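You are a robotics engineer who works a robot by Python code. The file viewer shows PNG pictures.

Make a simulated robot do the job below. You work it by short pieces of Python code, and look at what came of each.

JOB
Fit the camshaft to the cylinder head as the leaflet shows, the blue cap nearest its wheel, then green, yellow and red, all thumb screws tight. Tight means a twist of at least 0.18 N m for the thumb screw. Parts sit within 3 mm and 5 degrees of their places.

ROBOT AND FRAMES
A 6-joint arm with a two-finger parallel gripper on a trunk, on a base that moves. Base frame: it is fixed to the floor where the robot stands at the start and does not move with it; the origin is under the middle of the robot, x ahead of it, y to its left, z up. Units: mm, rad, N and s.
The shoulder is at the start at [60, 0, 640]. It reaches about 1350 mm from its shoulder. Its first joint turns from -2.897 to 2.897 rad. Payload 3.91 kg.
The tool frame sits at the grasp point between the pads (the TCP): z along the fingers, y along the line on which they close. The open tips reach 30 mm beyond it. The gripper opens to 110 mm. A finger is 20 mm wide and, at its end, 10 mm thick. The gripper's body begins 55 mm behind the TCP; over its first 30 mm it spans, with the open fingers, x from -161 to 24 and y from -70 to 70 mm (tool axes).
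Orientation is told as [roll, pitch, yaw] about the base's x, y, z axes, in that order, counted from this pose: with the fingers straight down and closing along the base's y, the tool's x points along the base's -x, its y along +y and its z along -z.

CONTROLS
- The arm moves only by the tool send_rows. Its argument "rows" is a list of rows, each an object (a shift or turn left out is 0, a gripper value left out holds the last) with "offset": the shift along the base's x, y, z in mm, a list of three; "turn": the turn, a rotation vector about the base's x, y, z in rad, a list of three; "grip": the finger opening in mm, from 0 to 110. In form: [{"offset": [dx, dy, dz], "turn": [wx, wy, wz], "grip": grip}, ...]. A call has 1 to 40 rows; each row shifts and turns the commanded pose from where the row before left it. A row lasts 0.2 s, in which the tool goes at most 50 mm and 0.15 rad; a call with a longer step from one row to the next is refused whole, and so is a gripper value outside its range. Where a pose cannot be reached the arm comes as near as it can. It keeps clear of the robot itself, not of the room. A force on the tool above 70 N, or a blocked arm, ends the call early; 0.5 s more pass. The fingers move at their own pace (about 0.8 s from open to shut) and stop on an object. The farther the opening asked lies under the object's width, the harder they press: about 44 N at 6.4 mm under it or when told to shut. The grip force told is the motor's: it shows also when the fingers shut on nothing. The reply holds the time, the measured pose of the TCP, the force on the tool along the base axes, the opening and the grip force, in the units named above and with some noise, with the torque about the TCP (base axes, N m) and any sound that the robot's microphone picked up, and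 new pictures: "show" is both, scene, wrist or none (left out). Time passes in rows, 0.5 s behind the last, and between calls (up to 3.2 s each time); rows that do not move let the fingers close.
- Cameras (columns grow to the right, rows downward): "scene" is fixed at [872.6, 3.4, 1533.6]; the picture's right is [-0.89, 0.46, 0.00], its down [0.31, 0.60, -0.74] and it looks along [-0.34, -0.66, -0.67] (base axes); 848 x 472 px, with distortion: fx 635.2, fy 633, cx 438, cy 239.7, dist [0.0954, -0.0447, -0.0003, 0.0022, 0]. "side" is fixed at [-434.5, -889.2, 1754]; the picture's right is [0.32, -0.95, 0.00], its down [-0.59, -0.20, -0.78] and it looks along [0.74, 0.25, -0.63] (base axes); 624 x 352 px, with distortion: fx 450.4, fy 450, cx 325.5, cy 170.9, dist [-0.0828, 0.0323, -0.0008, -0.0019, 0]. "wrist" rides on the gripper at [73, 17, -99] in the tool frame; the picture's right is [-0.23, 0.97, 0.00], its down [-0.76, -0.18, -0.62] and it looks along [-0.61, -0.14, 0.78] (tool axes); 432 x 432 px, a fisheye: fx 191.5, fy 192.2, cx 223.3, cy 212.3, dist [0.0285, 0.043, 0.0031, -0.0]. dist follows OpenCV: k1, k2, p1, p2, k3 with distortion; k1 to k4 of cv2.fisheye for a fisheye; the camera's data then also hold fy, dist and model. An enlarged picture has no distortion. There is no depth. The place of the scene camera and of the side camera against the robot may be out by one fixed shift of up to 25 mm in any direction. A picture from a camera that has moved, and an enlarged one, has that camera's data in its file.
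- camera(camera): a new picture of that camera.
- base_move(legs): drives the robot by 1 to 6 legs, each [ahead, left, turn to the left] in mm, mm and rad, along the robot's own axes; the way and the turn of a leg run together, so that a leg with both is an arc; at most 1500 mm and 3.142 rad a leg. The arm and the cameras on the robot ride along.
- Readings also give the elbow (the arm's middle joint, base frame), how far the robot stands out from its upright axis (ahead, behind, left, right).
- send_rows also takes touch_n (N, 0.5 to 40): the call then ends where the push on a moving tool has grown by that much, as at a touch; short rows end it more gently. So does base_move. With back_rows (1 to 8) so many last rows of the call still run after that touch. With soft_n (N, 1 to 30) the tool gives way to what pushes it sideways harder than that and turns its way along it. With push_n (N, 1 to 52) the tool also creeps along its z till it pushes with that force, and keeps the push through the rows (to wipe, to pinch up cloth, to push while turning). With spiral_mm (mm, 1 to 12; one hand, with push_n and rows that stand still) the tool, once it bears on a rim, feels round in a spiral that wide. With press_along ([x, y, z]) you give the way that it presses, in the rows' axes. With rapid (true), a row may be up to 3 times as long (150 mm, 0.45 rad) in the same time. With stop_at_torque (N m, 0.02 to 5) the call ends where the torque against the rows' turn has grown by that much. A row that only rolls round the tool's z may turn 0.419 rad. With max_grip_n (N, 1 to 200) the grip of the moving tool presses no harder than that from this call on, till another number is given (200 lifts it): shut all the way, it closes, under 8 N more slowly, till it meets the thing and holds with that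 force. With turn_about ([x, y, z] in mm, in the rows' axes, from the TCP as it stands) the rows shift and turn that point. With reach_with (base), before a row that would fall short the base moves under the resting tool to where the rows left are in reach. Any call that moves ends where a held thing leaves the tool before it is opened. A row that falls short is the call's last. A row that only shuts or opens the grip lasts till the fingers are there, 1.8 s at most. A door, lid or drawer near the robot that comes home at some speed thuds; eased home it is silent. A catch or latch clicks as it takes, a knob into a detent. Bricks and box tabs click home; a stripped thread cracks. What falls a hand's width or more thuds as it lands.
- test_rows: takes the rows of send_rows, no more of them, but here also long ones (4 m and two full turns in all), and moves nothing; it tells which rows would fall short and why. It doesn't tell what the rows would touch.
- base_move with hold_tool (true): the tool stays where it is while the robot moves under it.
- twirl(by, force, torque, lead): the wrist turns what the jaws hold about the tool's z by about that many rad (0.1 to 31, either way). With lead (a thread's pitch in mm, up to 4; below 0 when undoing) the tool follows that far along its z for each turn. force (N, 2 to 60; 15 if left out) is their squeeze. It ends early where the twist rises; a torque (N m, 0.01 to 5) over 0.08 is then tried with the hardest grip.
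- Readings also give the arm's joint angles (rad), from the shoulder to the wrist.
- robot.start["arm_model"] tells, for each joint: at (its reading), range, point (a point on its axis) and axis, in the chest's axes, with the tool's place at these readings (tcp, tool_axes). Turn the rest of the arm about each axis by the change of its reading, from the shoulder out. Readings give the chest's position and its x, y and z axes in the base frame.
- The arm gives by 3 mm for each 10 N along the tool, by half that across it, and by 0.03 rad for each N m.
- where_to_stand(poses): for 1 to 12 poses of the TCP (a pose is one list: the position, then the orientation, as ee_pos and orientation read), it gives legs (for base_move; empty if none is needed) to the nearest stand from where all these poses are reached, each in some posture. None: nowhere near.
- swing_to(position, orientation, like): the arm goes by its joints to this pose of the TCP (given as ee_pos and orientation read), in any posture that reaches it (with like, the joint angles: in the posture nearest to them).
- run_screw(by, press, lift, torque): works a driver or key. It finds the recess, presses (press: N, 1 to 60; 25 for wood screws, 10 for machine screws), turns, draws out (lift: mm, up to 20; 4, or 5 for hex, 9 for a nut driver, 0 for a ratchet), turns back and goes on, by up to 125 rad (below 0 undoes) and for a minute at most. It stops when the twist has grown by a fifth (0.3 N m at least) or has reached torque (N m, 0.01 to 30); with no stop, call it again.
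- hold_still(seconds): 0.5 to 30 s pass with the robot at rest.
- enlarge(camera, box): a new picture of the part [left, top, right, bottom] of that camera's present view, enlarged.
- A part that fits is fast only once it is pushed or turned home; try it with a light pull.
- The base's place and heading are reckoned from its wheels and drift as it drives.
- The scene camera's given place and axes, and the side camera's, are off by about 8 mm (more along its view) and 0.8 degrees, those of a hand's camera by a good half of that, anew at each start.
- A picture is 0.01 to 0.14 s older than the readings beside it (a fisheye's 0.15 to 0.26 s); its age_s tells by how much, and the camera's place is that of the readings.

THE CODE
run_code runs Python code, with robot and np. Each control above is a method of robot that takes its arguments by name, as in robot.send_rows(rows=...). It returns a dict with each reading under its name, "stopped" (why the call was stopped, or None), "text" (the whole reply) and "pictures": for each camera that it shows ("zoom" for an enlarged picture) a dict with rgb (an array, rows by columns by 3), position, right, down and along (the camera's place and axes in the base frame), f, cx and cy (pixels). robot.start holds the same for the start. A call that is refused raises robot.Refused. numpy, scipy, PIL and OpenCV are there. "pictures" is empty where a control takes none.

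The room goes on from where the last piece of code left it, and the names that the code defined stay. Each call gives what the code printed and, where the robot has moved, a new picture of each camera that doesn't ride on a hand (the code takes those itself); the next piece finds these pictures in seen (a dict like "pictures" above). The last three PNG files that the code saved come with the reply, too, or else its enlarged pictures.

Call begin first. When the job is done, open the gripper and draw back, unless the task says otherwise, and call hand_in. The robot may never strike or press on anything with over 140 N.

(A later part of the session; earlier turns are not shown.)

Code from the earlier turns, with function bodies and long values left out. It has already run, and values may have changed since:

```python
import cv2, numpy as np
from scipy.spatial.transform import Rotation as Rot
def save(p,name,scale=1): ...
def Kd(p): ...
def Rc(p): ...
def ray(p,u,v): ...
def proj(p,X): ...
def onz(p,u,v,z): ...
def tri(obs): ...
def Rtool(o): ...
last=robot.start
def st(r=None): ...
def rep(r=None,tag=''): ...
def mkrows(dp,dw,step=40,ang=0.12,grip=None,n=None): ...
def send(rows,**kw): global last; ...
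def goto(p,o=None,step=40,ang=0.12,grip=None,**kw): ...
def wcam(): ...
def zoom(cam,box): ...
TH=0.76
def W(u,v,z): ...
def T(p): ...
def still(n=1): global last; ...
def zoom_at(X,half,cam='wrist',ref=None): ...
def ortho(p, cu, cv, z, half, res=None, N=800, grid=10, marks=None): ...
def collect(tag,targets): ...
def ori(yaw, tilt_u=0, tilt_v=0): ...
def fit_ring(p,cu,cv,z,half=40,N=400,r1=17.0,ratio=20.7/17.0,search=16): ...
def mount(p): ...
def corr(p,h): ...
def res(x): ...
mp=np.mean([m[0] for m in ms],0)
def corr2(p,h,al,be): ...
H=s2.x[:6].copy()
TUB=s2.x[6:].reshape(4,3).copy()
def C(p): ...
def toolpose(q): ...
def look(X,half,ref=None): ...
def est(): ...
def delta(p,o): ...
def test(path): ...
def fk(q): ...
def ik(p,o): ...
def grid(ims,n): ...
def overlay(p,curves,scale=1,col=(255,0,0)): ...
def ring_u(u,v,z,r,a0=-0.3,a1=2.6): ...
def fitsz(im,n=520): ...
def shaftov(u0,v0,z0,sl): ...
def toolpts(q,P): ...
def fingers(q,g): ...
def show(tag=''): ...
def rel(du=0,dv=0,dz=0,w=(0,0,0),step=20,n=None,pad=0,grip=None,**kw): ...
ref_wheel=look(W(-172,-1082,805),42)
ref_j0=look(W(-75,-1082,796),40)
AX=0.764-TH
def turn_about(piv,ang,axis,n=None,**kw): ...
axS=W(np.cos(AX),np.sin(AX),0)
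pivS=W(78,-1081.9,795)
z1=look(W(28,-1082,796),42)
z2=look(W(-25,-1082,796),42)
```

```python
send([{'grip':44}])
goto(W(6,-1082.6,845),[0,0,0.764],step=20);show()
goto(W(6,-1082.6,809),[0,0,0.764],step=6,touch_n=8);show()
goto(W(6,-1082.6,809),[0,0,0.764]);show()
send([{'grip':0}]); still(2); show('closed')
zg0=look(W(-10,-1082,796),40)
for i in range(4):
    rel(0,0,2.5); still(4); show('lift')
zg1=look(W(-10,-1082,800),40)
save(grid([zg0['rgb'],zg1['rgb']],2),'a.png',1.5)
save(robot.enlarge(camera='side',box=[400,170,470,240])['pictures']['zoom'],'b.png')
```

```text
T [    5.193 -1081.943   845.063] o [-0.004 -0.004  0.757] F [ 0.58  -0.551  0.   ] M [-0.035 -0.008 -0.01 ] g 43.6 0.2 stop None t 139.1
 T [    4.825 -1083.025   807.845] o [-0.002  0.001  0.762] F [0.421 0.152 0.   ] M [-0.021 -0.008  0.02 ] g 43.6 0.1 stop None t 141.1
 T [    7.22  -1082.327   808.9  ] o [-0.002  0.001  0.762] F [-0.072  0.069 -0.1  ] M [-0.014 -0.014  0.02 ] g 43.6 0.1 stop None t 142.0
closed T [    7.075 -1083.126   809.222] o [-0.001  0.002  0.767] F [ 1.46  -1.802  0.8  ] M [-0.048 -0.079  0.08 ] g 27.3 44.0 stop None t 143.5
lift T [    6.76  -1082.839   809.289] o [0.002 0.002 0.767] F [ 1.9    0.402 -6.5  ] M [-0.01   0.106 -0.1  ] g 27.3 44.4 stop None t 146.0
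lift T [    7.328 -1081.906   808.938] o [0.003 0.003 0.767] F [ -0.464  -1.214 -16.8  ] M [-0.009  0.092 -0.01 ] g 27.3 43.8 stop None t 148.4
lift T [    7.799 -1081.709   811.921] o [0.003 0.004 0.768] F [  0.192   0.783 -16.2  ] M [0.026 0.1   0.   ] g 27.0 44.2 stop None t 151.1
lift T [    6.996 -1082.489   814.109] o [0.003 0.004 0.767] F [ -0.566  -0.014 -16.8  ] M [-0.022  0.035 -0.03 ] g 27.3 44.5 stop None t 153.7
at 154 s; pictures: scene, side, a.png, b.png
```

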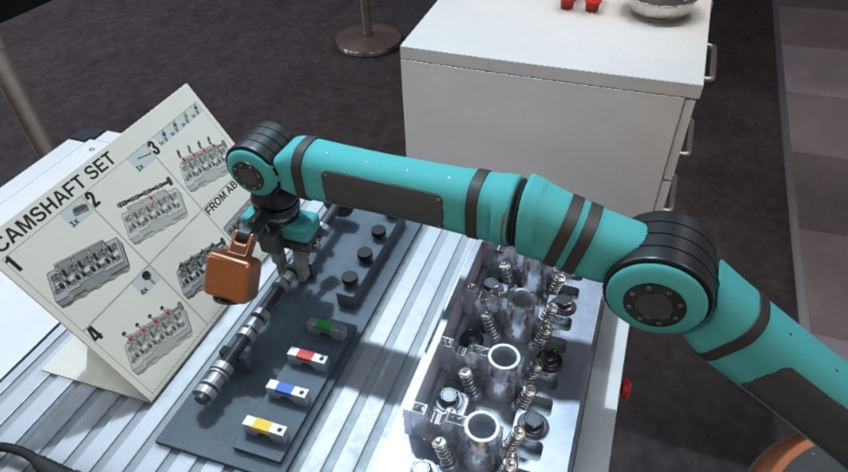

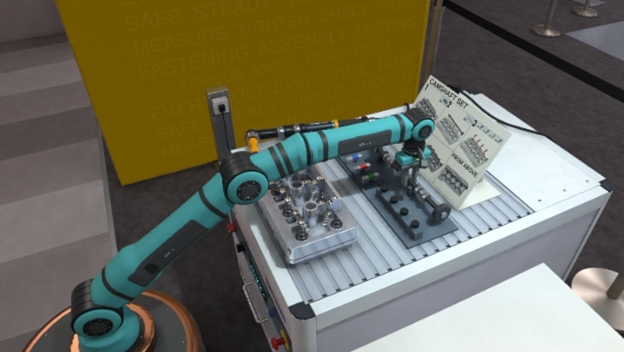

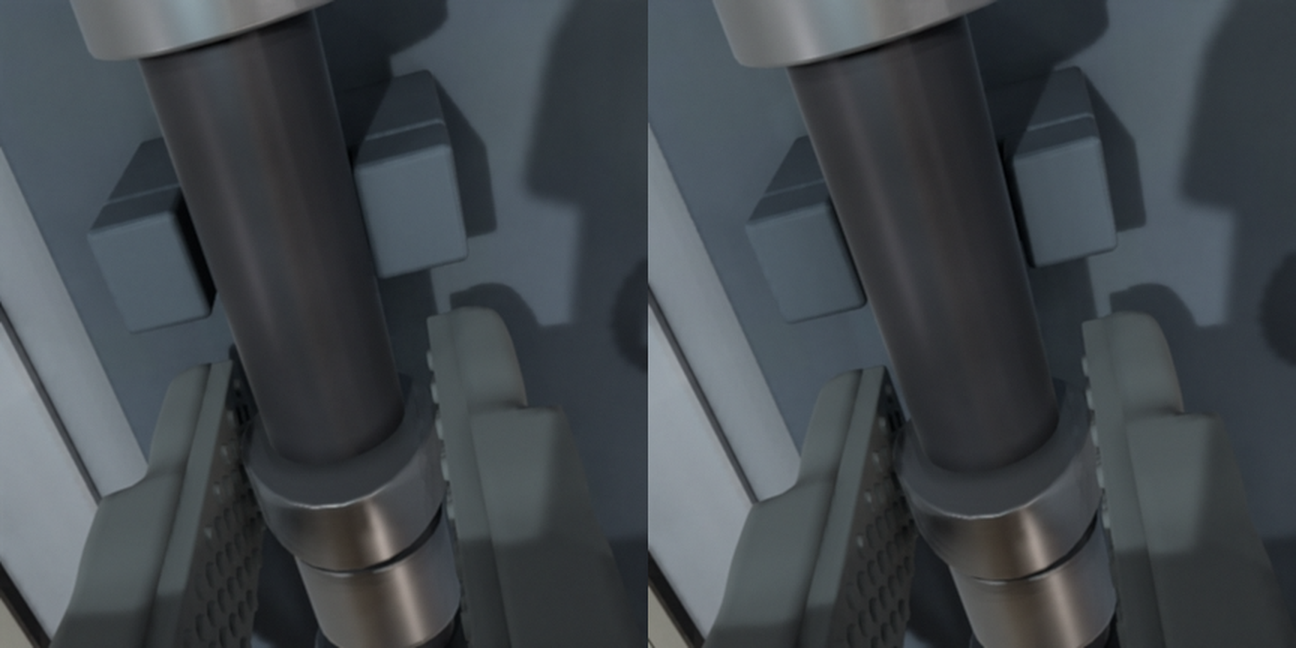

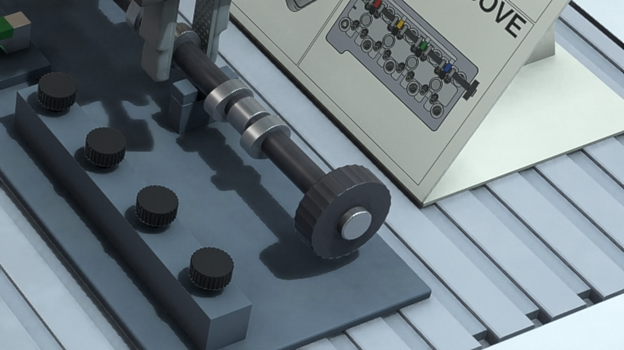

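```python
ims=[];ims2=[]
pe,oe=est()
for i in range(3):
    if i: rel(0,0,3); still(6); show('lift')
    ims.append(robot.enlarge(camera='scene',box=[180,330,280,410])['pictures']['zoom']['rgb'])
    ims2.append(zoom('wrist',[130,0,230,100])['rgb'])
save(grid(ims,2),'a.png');save(grid(ims2,3),'b.png')
```

```text
lift T [    7.353 -1082.465   818.063] o [0.003 0.004 0.767] F [ -0.486  -0.366 -16.9  ] M [-0.038  0.119  0.   ] g 27.2 44.3 stop None t 157.2
lift T [    6.95  -1082.598   820.158] o [0.003 0.002 0.769] F [ -0.968  -0.873 -17.   ] M [-0.015  0.042  0.01 ] g 27.6 44.5 stop None t 160.9
at 161 s; pictures: scene, side, a.png, b.png
```

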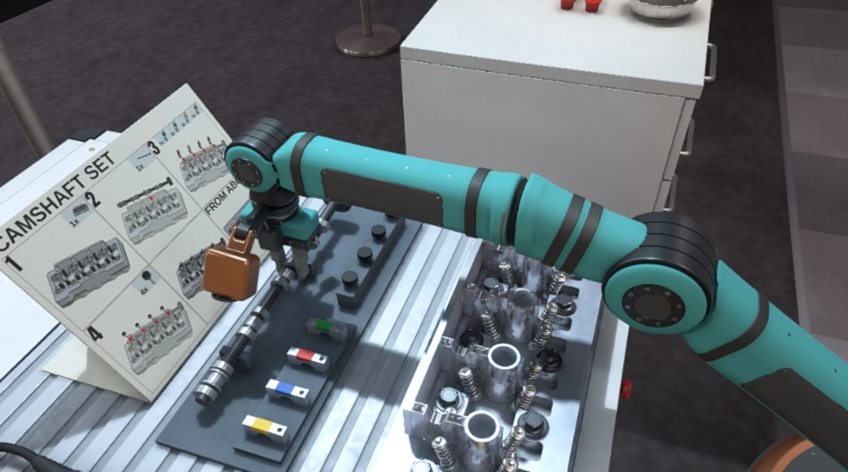

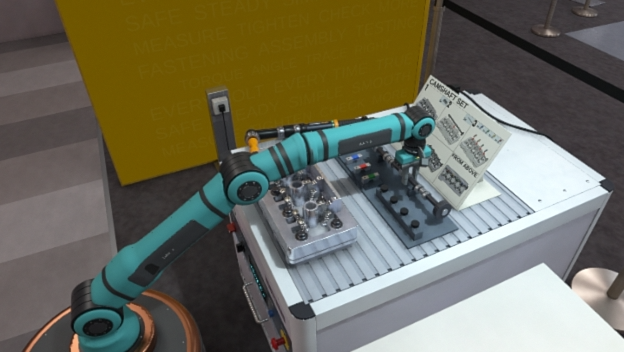

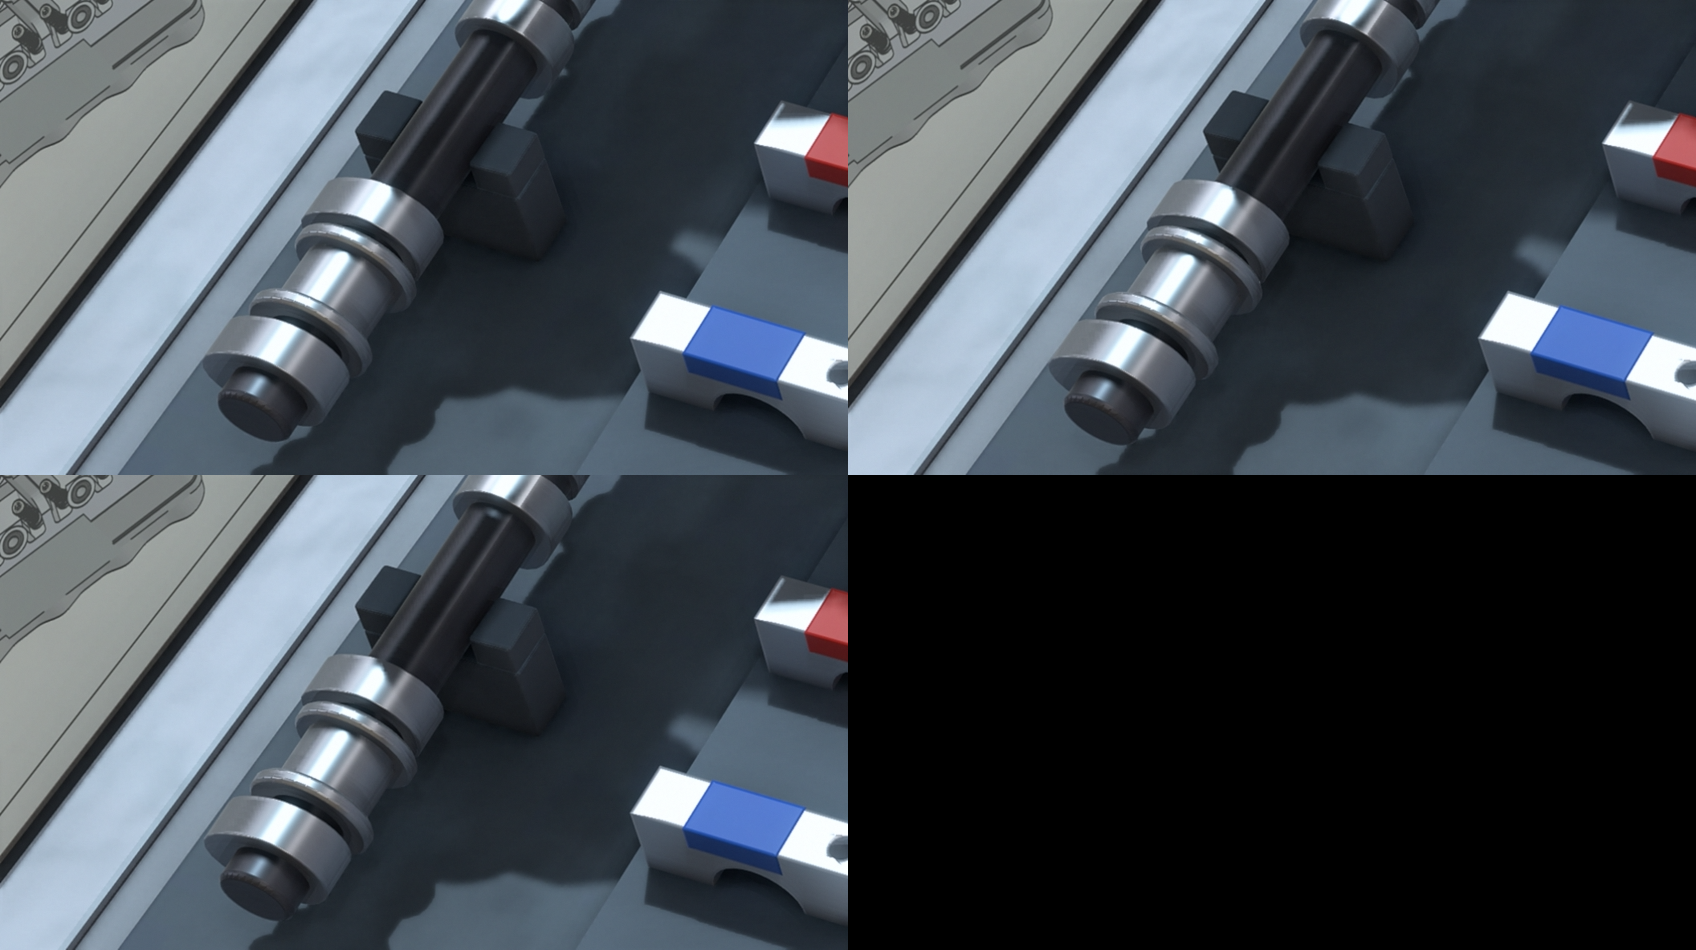

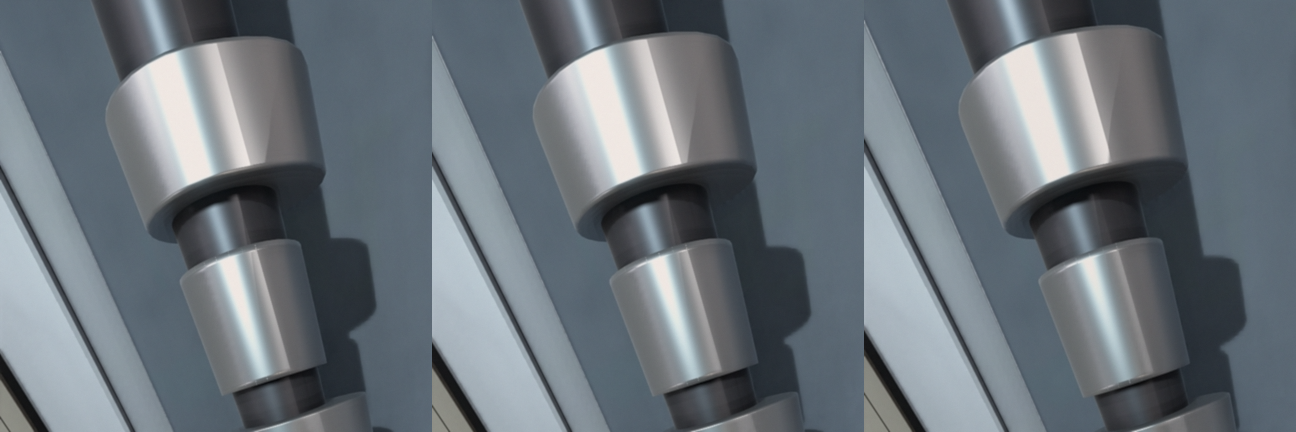

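```python
for i in range(6):
    rel(0,0,-2.6); still(3); p,o=show('down')
    if last['wrist_force'][2]>-2.5: break
send([{'grip':44}]); show('open')
rel(0,0,50,step=15)
goto(W(78,-1082,845),[0,0,0.764],step=20,grip=34);show()
goto(W(78,-1082.3,809),[0,0,0.764],step=6,touch_n=8);show()
pivS=W(78,-1082.3,795)
for s in range(3):
    turn_about(pivS,-np.radians(30),axS)
    goto(W(78,-1082.3+7,795+12.3),ori(0.764,-np.radians(30)));show('tilted')
    send([{'grip':0}]); show('closed')
    for i in range(3):
        turn_about(pivS,np.radians(10),axS); show('turn')
    send([{'grip':32}])
rel(0,0,50,step=15); show()
```

```text
down T [    7.662 -1083.377   817.224] o [0.003 0.    0.766] F [ -1.265  -0.315 -15.4  ] M [-0.055 -0.058 -0.02 ] g 27.6 44.0 stop None t 163.0
down T [    6.982 -1082.937   815.106] o [ 0.002 -0.     0.766] F [  0.779  -0.051 -16.   ] M [-0.028 -0.029 -0.03 ] g 27.6 44.2 stop None t 165.1
down T [    6.8   -1081.705   813.007] o [ 0.003 -0.     0.767] F [  0.417   0.294 -16.4  ] M [ 0.036 -0.034 -0.01 ] g 27.6 43.5 stop None t 167.3
down T [    6.601 -1082.545   810.874] o [ 0.003 -0.     0.77 ] F [  0.624   0.511 -16.2  ] M [ 0.016 -0.084  0.07 ] g 27.6 44.0 stop None t 169.5
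down T [    6.534 -1083.276   809.324] o [0.002 0.001 0.768] F [-1.135  0.113 -8.6  ] M [-0.005 -0.078  0.09 ] g 27.6 43.8 stop None t 171.5
down T [    5.854 -1082.816   809.776] o [-0.     0.003  0.767] F [-1.356 -2.298 -1.9  ] M [-0.061  0.182 -0.07 ] g 27.6 43.9 stop None t 173.7
open T [    7.935 -1081.951   809.082] o [0.001 0.001 0.768] F [-1.276  0.109  0.4  ] M [-0.013 -0.029  0.   ] g 44.4 0.2 stop None t 174.4
 T [   77.498 -1082.12    843.719] o [0.001 0.004 0.767] F [ 0.279  0.149 -0.5  ] M [-0.014  0.014  0.02 ] g 34.4 0.0 stop None t 177.1
 T [   77.545 -1081.582   808.998] o [0.003 0.003 0.767] F [ 0.163 -0.845  0.1  ] M [ 0.008 -0.021 -0.01 ] g 34.4 0.0 stop None t 179.0
tilted T [   78.775 -1075.026   808.271] o [-0.521  0.003  0.768] F [-0.424 -0.011  0.4  ] M [-0.     0.014  0.02 ] g 34.4 0.0 stop None t 181.8
closed T [   78.385 -1075.552   807.634] o [-0.526 -0.     0.767] F [0.026 1.769 0.2  ] M [ 0.009 -0.078 -0.05 ] g 18.8 44.0 stop None t 182.3
turn T [   78.308 -1077.807   808.435] o [-0.351  0.001  0.767] F [ 0.681 -1.751  0.8  ] M [-0.038 -0.171  0.1  ] g 18.8 44.0 stop None t 183.4
turn T [   79.226 -1080.464   810.177] o [-0.183  0.004  0.77 ] F [ 0.608 -4.441 -0.4  ] M [-0.098 -0.059  0.16 ] g 18.8 43.7 stop None t 184.5
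turn T [   78.4   -1082.37    809.119] o [0.003 0.005 0.767] F [-0.54  -1.004 -4.1  ] M [-0.021  0.254  0.01 ] g 18.8 43.7 stop None t 185.6
tilted T [   77.587 -1076.132   806.789] o [-0.525  0.005  0.763] F [0.203 0.359 0.3  ] M [-0.     0.014 -0.01 ] g 31.7 0.1 stop None t 189.4
closed T [   77.808 -1075.01    806.74 ] o [-0.524  0.005  0.768] F [ 0.456 -1.262 -1.   ] M [-0.008  0.035 -0.15 ] g 18.7 43.9 stop None t 189.9
turn T [   78.014 -1077.677   807.712] o [-0.351  0.     0.769] F [-1.102 -1.16   0.6  ] M [-0.068  0.189 -0.2  ] g 18.7 43.7 stop None t 191.1
turn T [   77.494 -1080.713   807.791] o [-0.18   0.001  0.77 ] F [-1.33  -0.529 -1.7  ] M [-0.016 -0.191 -0.11 ] g 18.7 43.8 stop None t 192.1
turn T [   77.52  -1082.695   808.821] o [-0.002 -0.     0.772] F [-2.124  0.088  0.3  ] M [-0.011 -0.142 -0.04 ] g 18.7 44.4 stop None t 193.3
tilted T [   77.925 -1075.136   806.788] o [-0.524  0.008  0.768] F [ 0.21   0.076 -0.5  ] M [-0.008  0.021 -0.01 ] g 32.6 0.1 stop None t 196.9
closed T [   78.768 -1075.352   806.943] o [-0.529  0.007  0.767] F [-0.746  1.537 -0.5  ] M [ 0.032  0.135 -0.05 ] g 18.6 44.2 stop None t 197.8
turn T [   79.246 -1078.186   808.89 ] o [-0.349  0.007  0.768] F [-1.345  0.037  0.2  ] M [ 0.016  0.22  -0.1  ] g 18.6 44.0 stop None t 199.0
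turn T [   78.297 -1079.632   808.632] o [-0.176  0.005  0.767] F [ 0.474 -1.968 -1.4  ] M [-0.     0.014  0.28 ] g 18.6 44.0 stop None t 200.2
turn T [   78.884 -1083.006   809.61 ] o [-0.001  0.007  0.769] F [ 0.692 -2.175 -2.1  ] M [-0.07   0.246  0.07 ] g 18.6 44.6 stop None t 201.3
 T [   78.19  -1082.537   859.582] o [-0.001  0.007  0.768] F [ 0.769  0.373 -0.8  ] M [-0.043  0.027 -0.01 ] g 32.5 0.1 stop None t 203.5
at 204 s; pictures: scene, side
```

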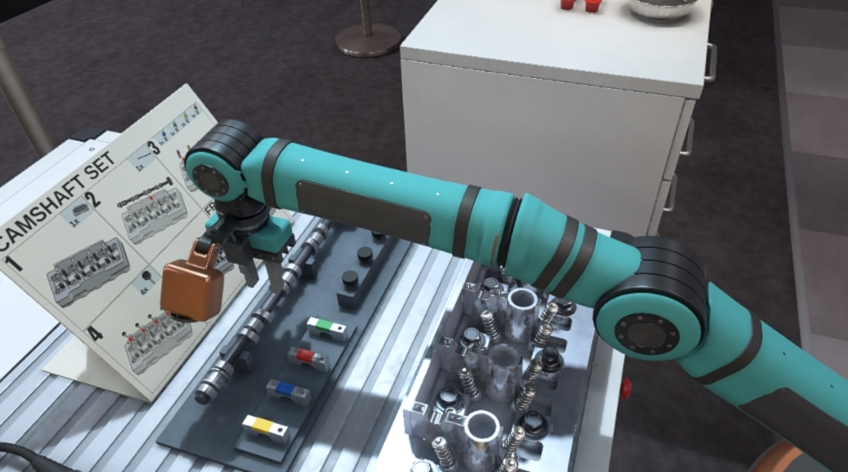

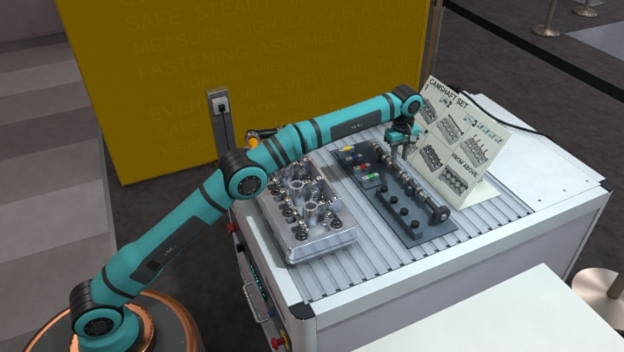

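```python
goto(W(-58,-1085,865),[0,0,0.764]); still(); show()
wh2=look(W(-172,-1082,805),42)
goto(W(90,-1090,865),[0,0,0.764]); still(); show()
z1=look(W(28,-1082,796),36)
save(grid([ortho(ref_wheel,-172,-1082,825,30,N=600,grid=5),ortho(wh2,-172,-1082,825,30,N=600,grid=5),ortho(z1,28,-1082,795,30,N=600,grid=5)],3),'a.png')
print(T(wh2['position']),T(z1['position']))
```

```text
T [  -59.296 -1085.249   866.416] o [-0.002 -0.002  0.76 ] F [-0.083  0.493 -0.7  ] M [ 0.014  0.014 -0.03 ] g 32.5 0.0 stop None t 205.4
 T [   91.424 -1090.062   864.513] o [ 0.001 -0.     0.768] F [ 0.221 -0.348 -0.1  ] M [0.02  0.036 0.01 ] g 32.5 0.0 stop None t 207.3
[ -128.969 -1066.963   956.539] [   21.785 -1072.548   954.811]
at 207 s; pictures: scene, side, a.png
```

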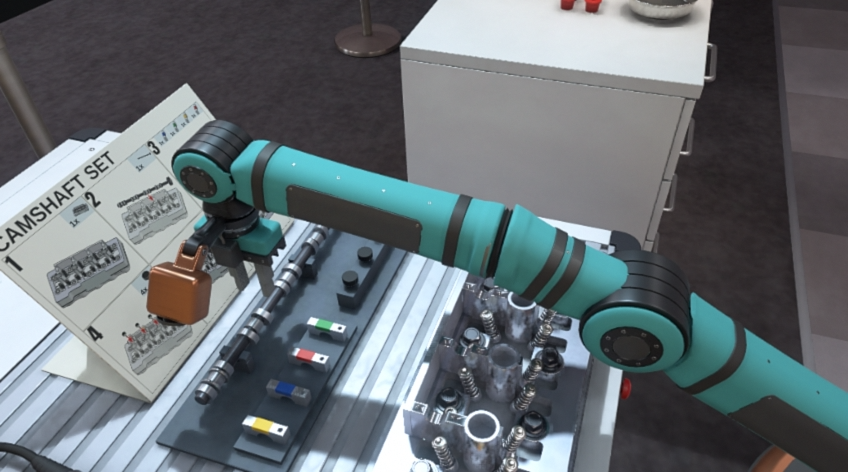

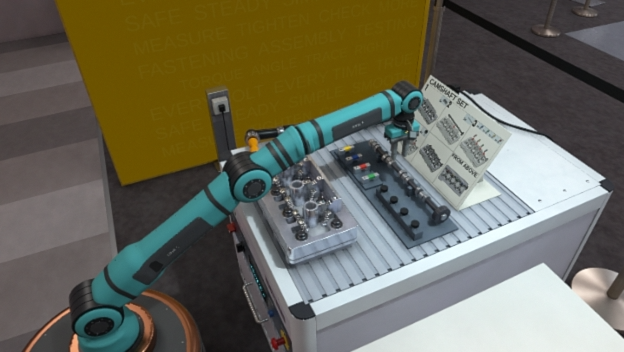

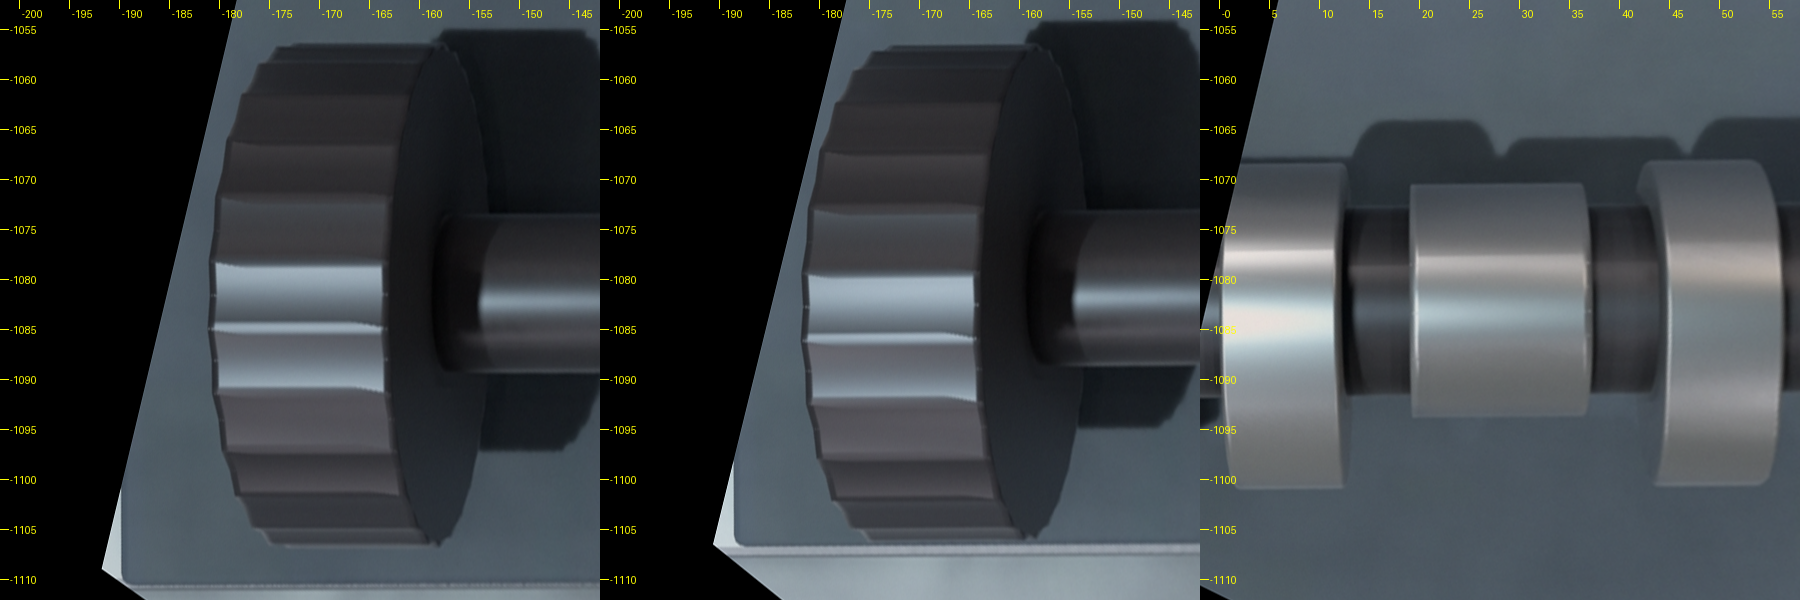

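```python
send([{'grip':0}])
goto(W(28,-1082.3,848),[0,0,0.764],step=20);show()
goto(W(28,-1082.3,845),[0,0,0.764],step=20);show()
rel(0,0,-12,n=16,touch_n=3);show('touch'); print(last['text'].split('\n')[0:3])
still(2);show()
rel(0,0,-1);still(2);show()
rel(0,0,10);show()
```

```text
T [   28.577 -1082.2     846.915] o [-0.004 -0.002  0.76 ] F [-0.283 -0.007 -0.1  ] M [ 0.    0.   -0.04] g 0.3 34.1 stop None t 209.7
 T [   26.413 -1082.179   845.572] o [0.004 0.001 0.767] F [0.482 0.507 0.   ] M [ 0.014 -0.014  0.01 ] g 0.3 34.0 stop None t 210.5
touch T [   27.958 -1081.551   835.59 ] o [ 0.003 -0.     0.767] F [-0.334 -0.787  0.5  ] M [-0.063 -0.023 -0.01 ] g 0.3 33.6 stop stopped in row 16: the force on the tool changed by as much as was asked; the commanded pose now lies on the row's line, as far along as the tool got t 214.5
['clock: 214.5', 'ee_pos: [765.4, -764.8, 835.4]', 'orientation: [0.004, 0.0, 0.766]']
 T [   28.431 -1081.483   835.313] o [ 0.004 -0.001  0.766] F [0.065 0.214 0.5  ] M [ 0.007 -0.007 -0.02 ] g 0.3 33.9 stop None t 215.5
 T [   28.455 -1081.173   835.305] o [ 0.002 -0.001  0.766] F [-0.551 -0.58   3.   ] M [-0.007 -0.007 -0.02 ] g 0.3 34.2 stop None t 216.9
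 T [   28.46  -1080.383   843.861] o [ 0.003 -0.001  0.766] F [ 0.787 -0.334  0.7  ] M [0.014 0.014 0.01 ] g 0.3 33.5 stop None t 217.6
at 218 s; pictures: scene, side
```

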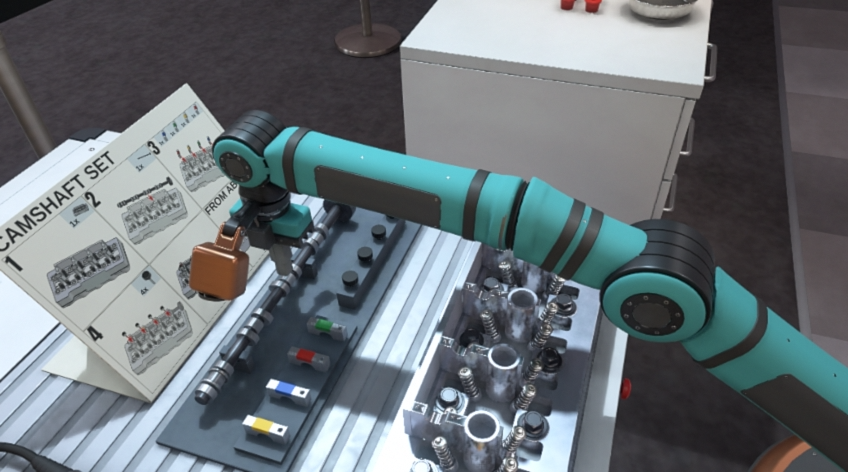

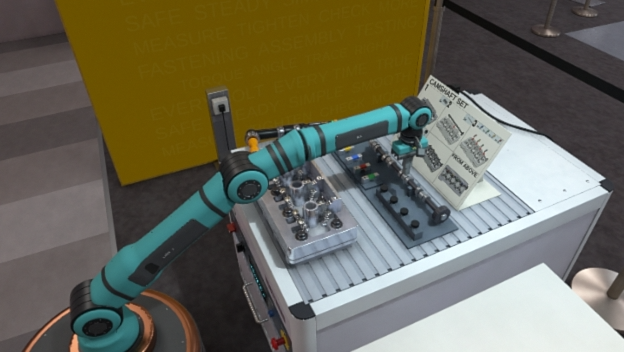

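```python
H[2]+=1.5; CP=mp+H[:3]; TUB[:,2]-=1.5
send([{'grip':31}])
goto(W(26,-1082.2,836),[0,0,0.765],step=6);show()
goto(W(26,-1082.2,816),[0,0,0.765],step=4,touch_n=5);show()
def fine(p,o,tol=0.5,it=3):
    for i in range(it):
        pe,oe=est(); e=np.array(p)-pe
        dw=(Rot.from_euler('xyz',o)*Rot.from_euler('xyz',oe).inv()).as_rotvec()
        if np.abs(e).max()<tol and np.abs(dw).max()<0.005: break
        send(mkrows(e*0.8,dw*0.7,n=1))
fine(W(24.2,-1082.2,816),[0,0,0.765]);show()
z=look(W(18,-1082,797),28)
save(grid([fitsz(cv2.resize(z['rgb'],None,fx=2,fy=2),700),ortho(z,20,-1082,793.5,25,N=700,grid=5)],2),'a.png')
```

```text
T [   26.799 -1082.652   836.718] o [-0.004  0.005  0.766] F [-0.076  0.21   0.7  ] M [ 0.001 -0.028  0.02 ] g 30.8 0.1 stop None t 219.6
 T [   27.298 -1081.342   816.454] o [-0.    -0.003  0.767] F [-0.08   0.352 -0.3  ] M [ 0.021  0.008 -0.01 ] g 30.8 0.0 stop None t 221.3
 T [   24.323 -1082.347   815.516] o [-0.001 -0.004  0.766] F [-0.558 -0.297  0.4  ] M [-0.021  0.007  0.01 ] g 30.8 0.0 stop None t 221.8
at 222 s; pictures: scene, side, a.png
```

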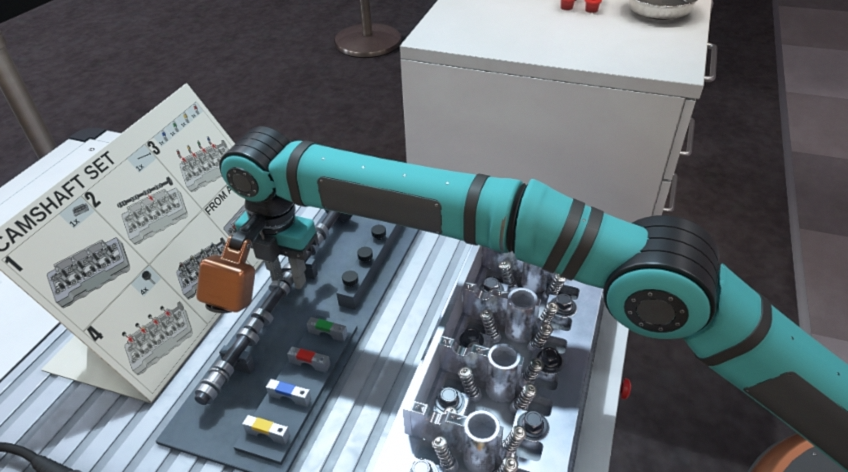

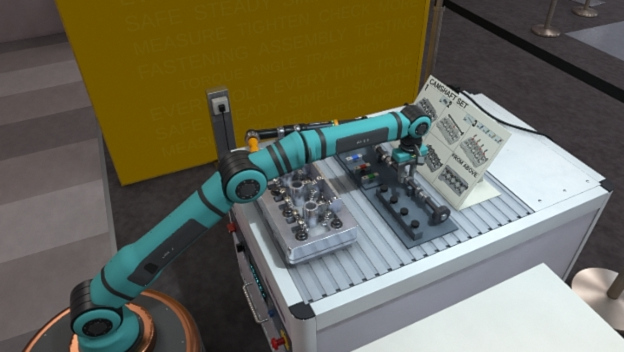

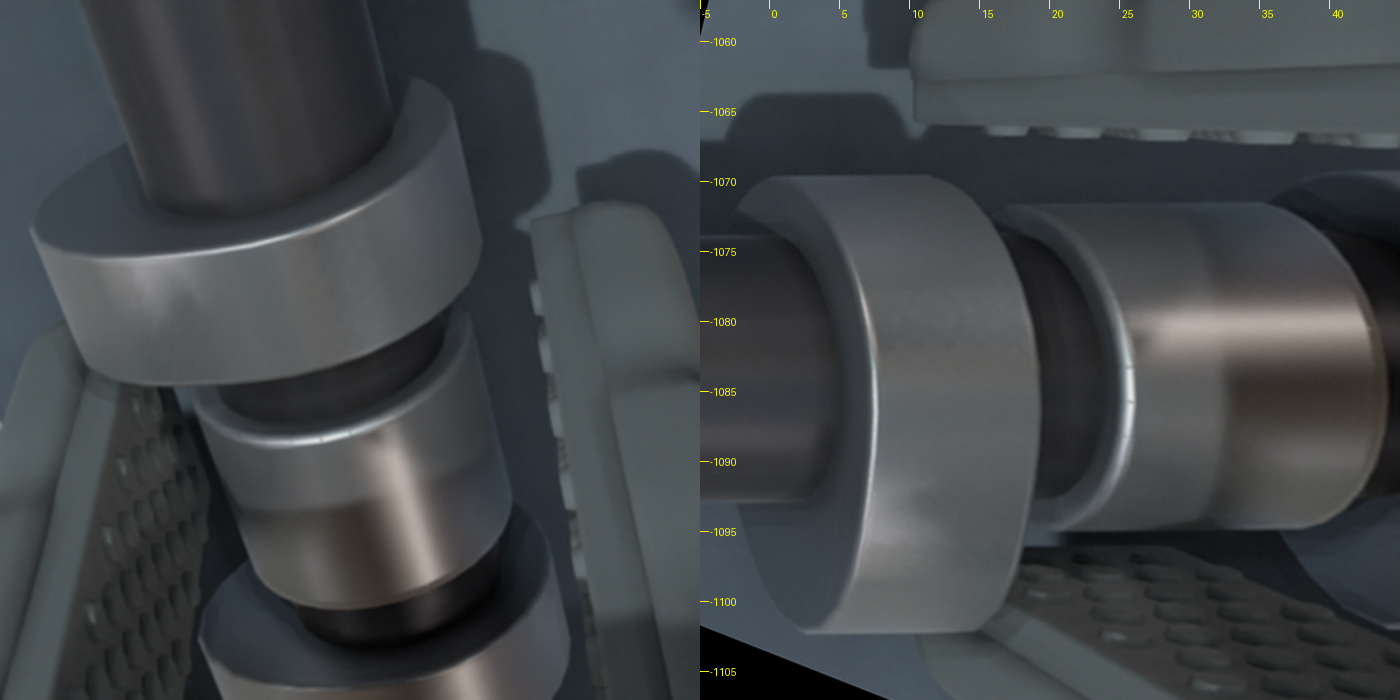

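```python
for i in range(3):
    rel(-0.6,-0.1,0); still(2); p,o=show('nudge')
    if T(last['wrist_force'])[0]>1.5 or p[0]<23.2: break
send([{'grip':0}]); still(2); show('closed')
zg0=zoom('wrist',[150,20,290,200])
ims=[robot.enlarge(camera='side',box=[400,170,470,240])['pictures']['zoom']['rgb']]
for i in range(5):
    rel(0,0,2.5); still(3); show('lift')
zg1=zoom('wrist',[150,20,290,200])
ims.append(robot.enlarge(camera='side',box=[400,170,470,240])['pictures']['zoom']['rgb'])
save(grid([zg0['rgb'],zg1['rgb']],2),'a.png',1.5)
save(grid(ims,2),'b.png')
```

```text
nudge T [   23.558 -1082.232   815.057] o [ 0.001 -0.004  0.768] F [ 4.082  0.811 -1.2  ] M [ 0.03 -0.07  0.07] g 30.8 0.1 stop None t 223.2
closed T [   23.655 -1081.444   815.923] o [ 0.    -0.004  0.765] F [ 3.295 -1.614  0.7  ] M [-0.019 -0.092 -0.03 ] g 22.7 43.8 stop None t 224.7
lift T [   23.823 -1082.607   816.034] o [ 0.    -0.005  0.766] F [ 2.414 -0.363 -5.2  ] M [-0.003  0.127 -0.07 ] g 22.7 44.2 stop None t 226.7
lift T [   22.455 -1081.644   816.083] o [ 0.003 -0.001  0.766] F [  0.41    0.576 -14.8  ] M [ 0.017 -0.113  0.03 ] g 22.7 43.9 stop None t 228.6
lift T [   22.82  -1082.622   817.408] o [ 0.002 -0.004  0.765] F [  0.225  -0.489 -16.5  ] M [ 0.022 -0.021  0.03 ] g 22.7 43.6 stop None t 230.5
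lift T [   23.294 -1082.552   819.892] o [ 0.001 -0.004  0.764] F [  0.304  -0.841 -16.5  ] M [-0.02 -0.05  0.04] g 22.7 44.0 stop None t 232.7
lift T [   22.522 -1082.023   821.434] o [ 0.002 -0.004  0.765] F [ -0.286   0.134 -16.8  ] M [-0.034 -0.036 -0.03 ] g 22.7 43.6 stop None t 234.7
at 235 s; pictures: scene, side, a.png, b.png
```

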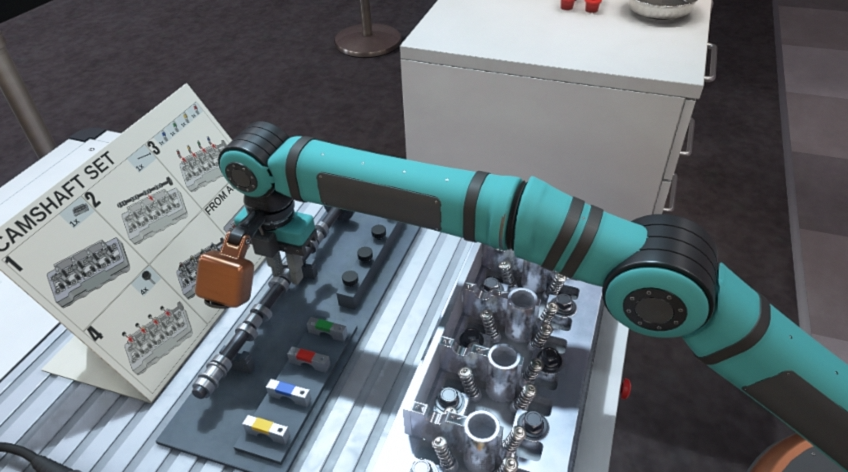

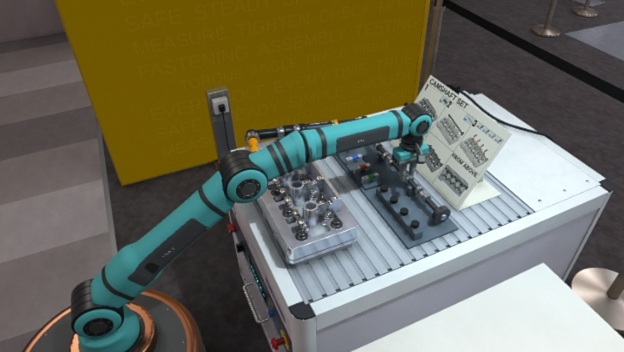

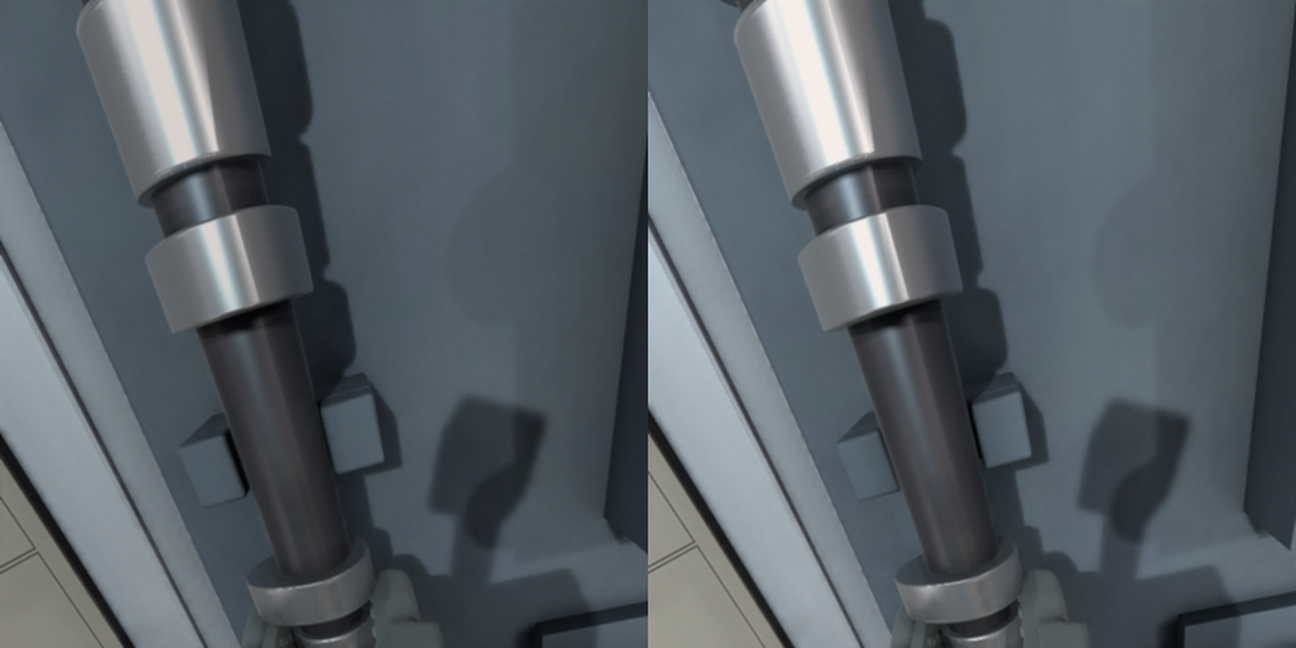

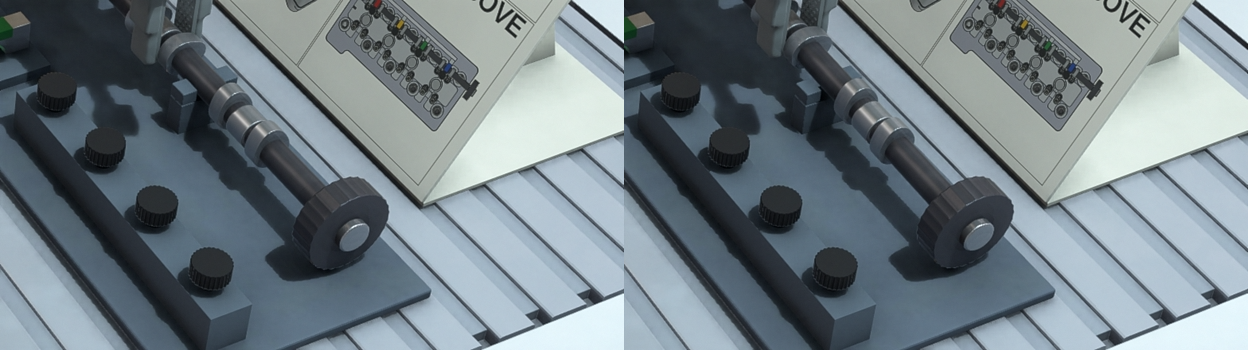

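```python
for i in range(7):
    rel(0,0,-2.5); still(2); p,o=show('down')
    if last['wrist_force'][2]>-3: break
send([{'grip':31}]); show('open')
rel(2.5,0,0);rel(0,0,45,step=10)
goto(W(78,-1082,845),[0,0,0.764],step=20,grip=32);show()
goto(W(78,-1082.3,808),[0,0,0.764],step=6,touch_n=8);show()
pivS=W(78,-1082.3,793.5)
for s in range(3):
    fine(W(78,-1082.3,808),[0,0,0.764],tol=0.8,it=2)
    send([{'grip':0}]); show('closed')
    for i in range(3):
        turn_about(pivS,-np.radians(10),axS); 
    show('turn')
    send([{'grip':32}])
    turn_about(pivS,np.radians(30),axS)
rel(0,0,50,step=15); 
goto(W(90,-1090,865),[0,0,0.764]); still(); show()
z1=look(W(28,-1082,796),40)
save(grid([ortho(z1,28,-1082,793.5,35,N=700,grid=5),ortho(z1,28,-1082,812,35,N=700,grid=5)],2),'a.png')
print(T(z1['position']))
```

```text
down T [   22.742 -1082.282   820.361] o [ 0.001 -0.004  0.765] F [  0.304  -0.841 -17.7  ] M [ 0.022 -0.049  0.01 ] g 22.7 43.5 stop None t 236.3
down T [   23.155 -1082.496   817.746] o [ 0.001 -0.005  0.765] F [ -0.725   0.689 -16.8  ] M [-0.006 -0.036  0.   ] g 22.7 44.3 stop None t 237.9
down T [   23.455 -1082.143   817.312] o [0.    0.001 0.764] F [  1.396   0.743 -12.7  ] M [ 0.052  0.171 -0.08 ] g 22.7 44.4 stop None t 239.4
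down T [   23.482 -1081.605   816.697] o [-0.     0.     0.766] F [-0.729 -1.928 -6.4  ] M [-0.019  0.198  0.11 ] g 22.7 44.0 stop None t 240.8
down T [   23.485 -1081.598   816.695] o [ 0.    -0.002  0.767] F [ 2.294 -1.215  1.2  ] M [-0.007 -0.007 -0.03 ] g 22.7 44.1 stop None t 242.3
open T [   23.002 -1081.902   814.938] o [ 0.002 -0.001  0.767] F [-0.873  0.968  0.2  ] M [-0.05  0.02  0.02] g 30.9 0.1 stop None t 243.1
 T [   77.138 -1082.057   844.282] o [ 0.004 -0.001  0.766] F [0.689 0.725 0.4  ] M [-0.042 -0.001 -0.01 ] g 31.5 0.0 stop None t 246.4
 T [   78.314 -1082.418   809.085] o [-0.     0.004  0.758] F [-0.428  0.131 -0.3  ] M [-0.028 -0.015  0.02 ] g 31.5 0.0 stop None t 248.3
closed T [   78.237 -1081.901   807.345] o [-0.007 -0.001  0.766] F [-0.747 -1.221  0.3  ] M [-0.036  0.034 -0.05 ] g 18.5 44.2 stop None t 250.0
turn T [   78.402 -1074.044   805.604] o [-0.526 -0.002  0.769] F [-0.722 -2.211  5.3  ] M [-0.043  0.041 -0.29 ] g 18.5 43.7 stop None t 253.3
closed T [   78.309 -1082.69    807.528] o [ 0.003 -0.002  0.768] F [-0.141 -0.004 -0.2  ] M [-0.015  0.028 -0.03 ] g 18.7 44.4 stop None t 258.4
turn T [   78.674 -1075.347   804.499] o [-0.521  0.001  0.763] F [-1.12  -0.453  2.1  ] M [ 0.041 -0.218 -0.23 ] g 18.7 44.1 stop None t 261.7
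closed T [   78.694 -1082.726   806.382] o [-0.004  0.002  0.761] F [-0.294 -2.342  0.9  ] M [ 0.001 -0.042  0.04 ] g 18.5 44.0 stop None t 267.5
turn T [   78.374 -1075.849   805.231] o [-0.52  -0.001  0.762] F [-0.438  0.555 -0.4  ] M [-0.023 -0.213  0.02 ] g 18.5 43.8 stop None t 271.1
 T [   89.57  -1090.516   864.95 ] o [-0.001  0.002  0.76 ] F [-0.29   0.276  0.1  ] M [-0.021 -0.022  0.03 ] g 31.5 0.1 stop None t 277.4
[   20.318 -1072.28    953.913]
at 277 s; pictures: scene, side, a.png
```

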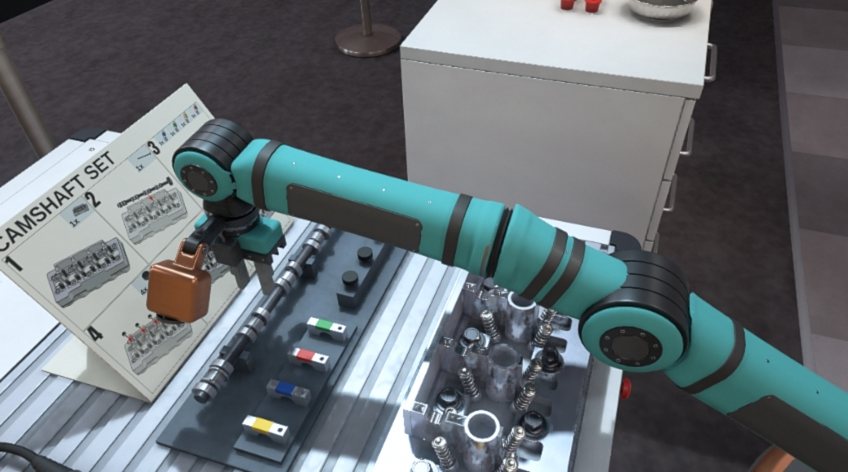

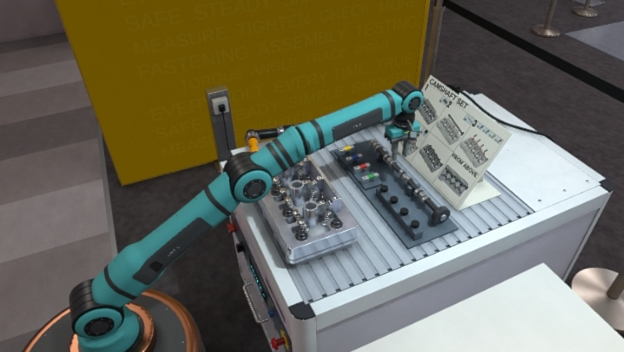

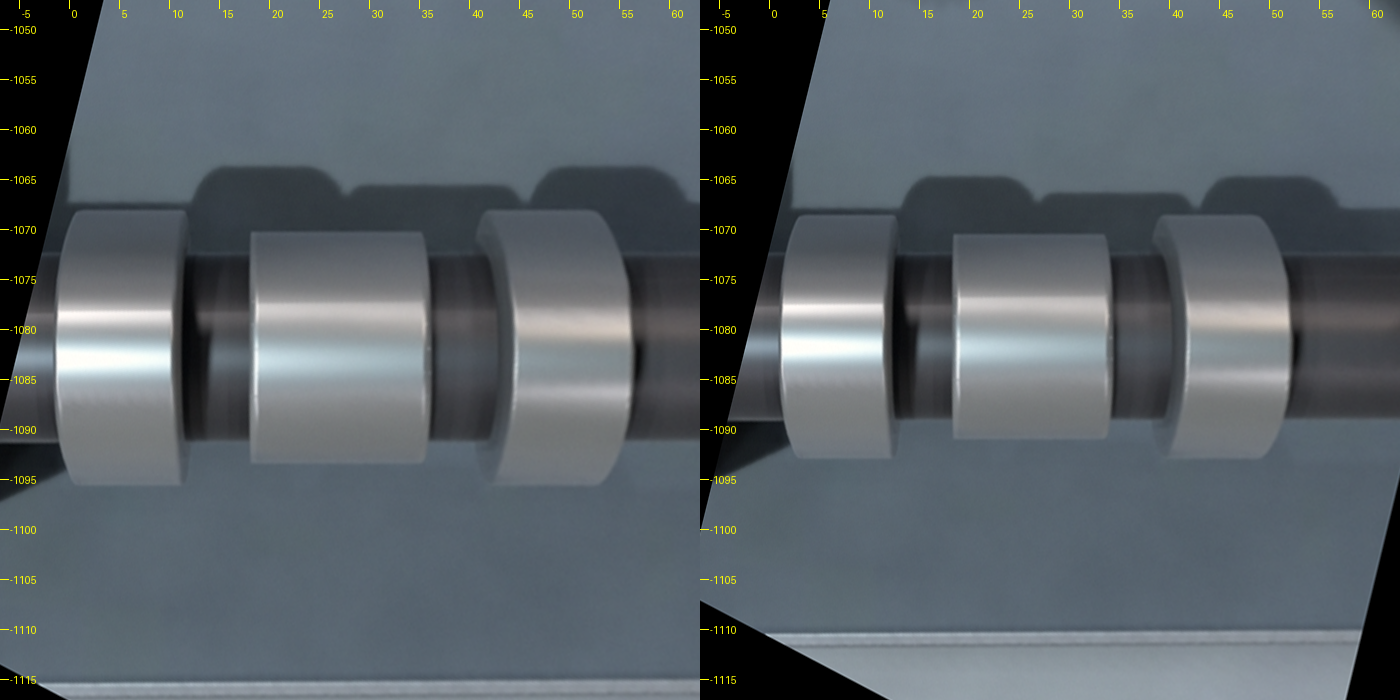

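```python
goto(W(27,-970,900),[0,0,0.764],grip=64)
OP=ori(0.764-np.pi/2,-0.1,0)
goto(W(27,-970,900),OP); show()
goto(W(26.7,-1050,870),OP,step=20); show()
goto(W(26.7,-1076.5,850),OP,step=10,touch_n=4); show()
save(robot.enlarge(camera='side',box=[360,70,520,220])['pictures']['zoom'],'a.png',1.5)
save(robot.enlarge(camera='scene',box=[80,130,340,380])['pictures']['zoom'],'b.png')
save(wcam(),'w.png',2)
```

```text
T [  28.06  -968.812  899.831] o [-0.005 -0.099 -0.802] F [ 0.569 -0.127  0.3  ] M [-0.007  0.007  0.02 ] g 63.6 0.1 stop None t 282.5
 T [   24.693 -1049.593   869.493] o [-0.005 -0.098 -0.801] F [ 0.583 -0.693 -0.5  ] M [-0.028 -0.001 -0.01 ] g 63.6 0.0 stop None t 284.6
 T [   27.812 -1077.223   848.432] o [ 0.003 -0.102 -0.808] F [-0.131 -0.428  1.1  ] M [-0.008  0.021 -0.01 ] g 63.6 0.0 stop None t 286.6
at 287 s; pictures: scene, side, a.png, b.png, w.png
```

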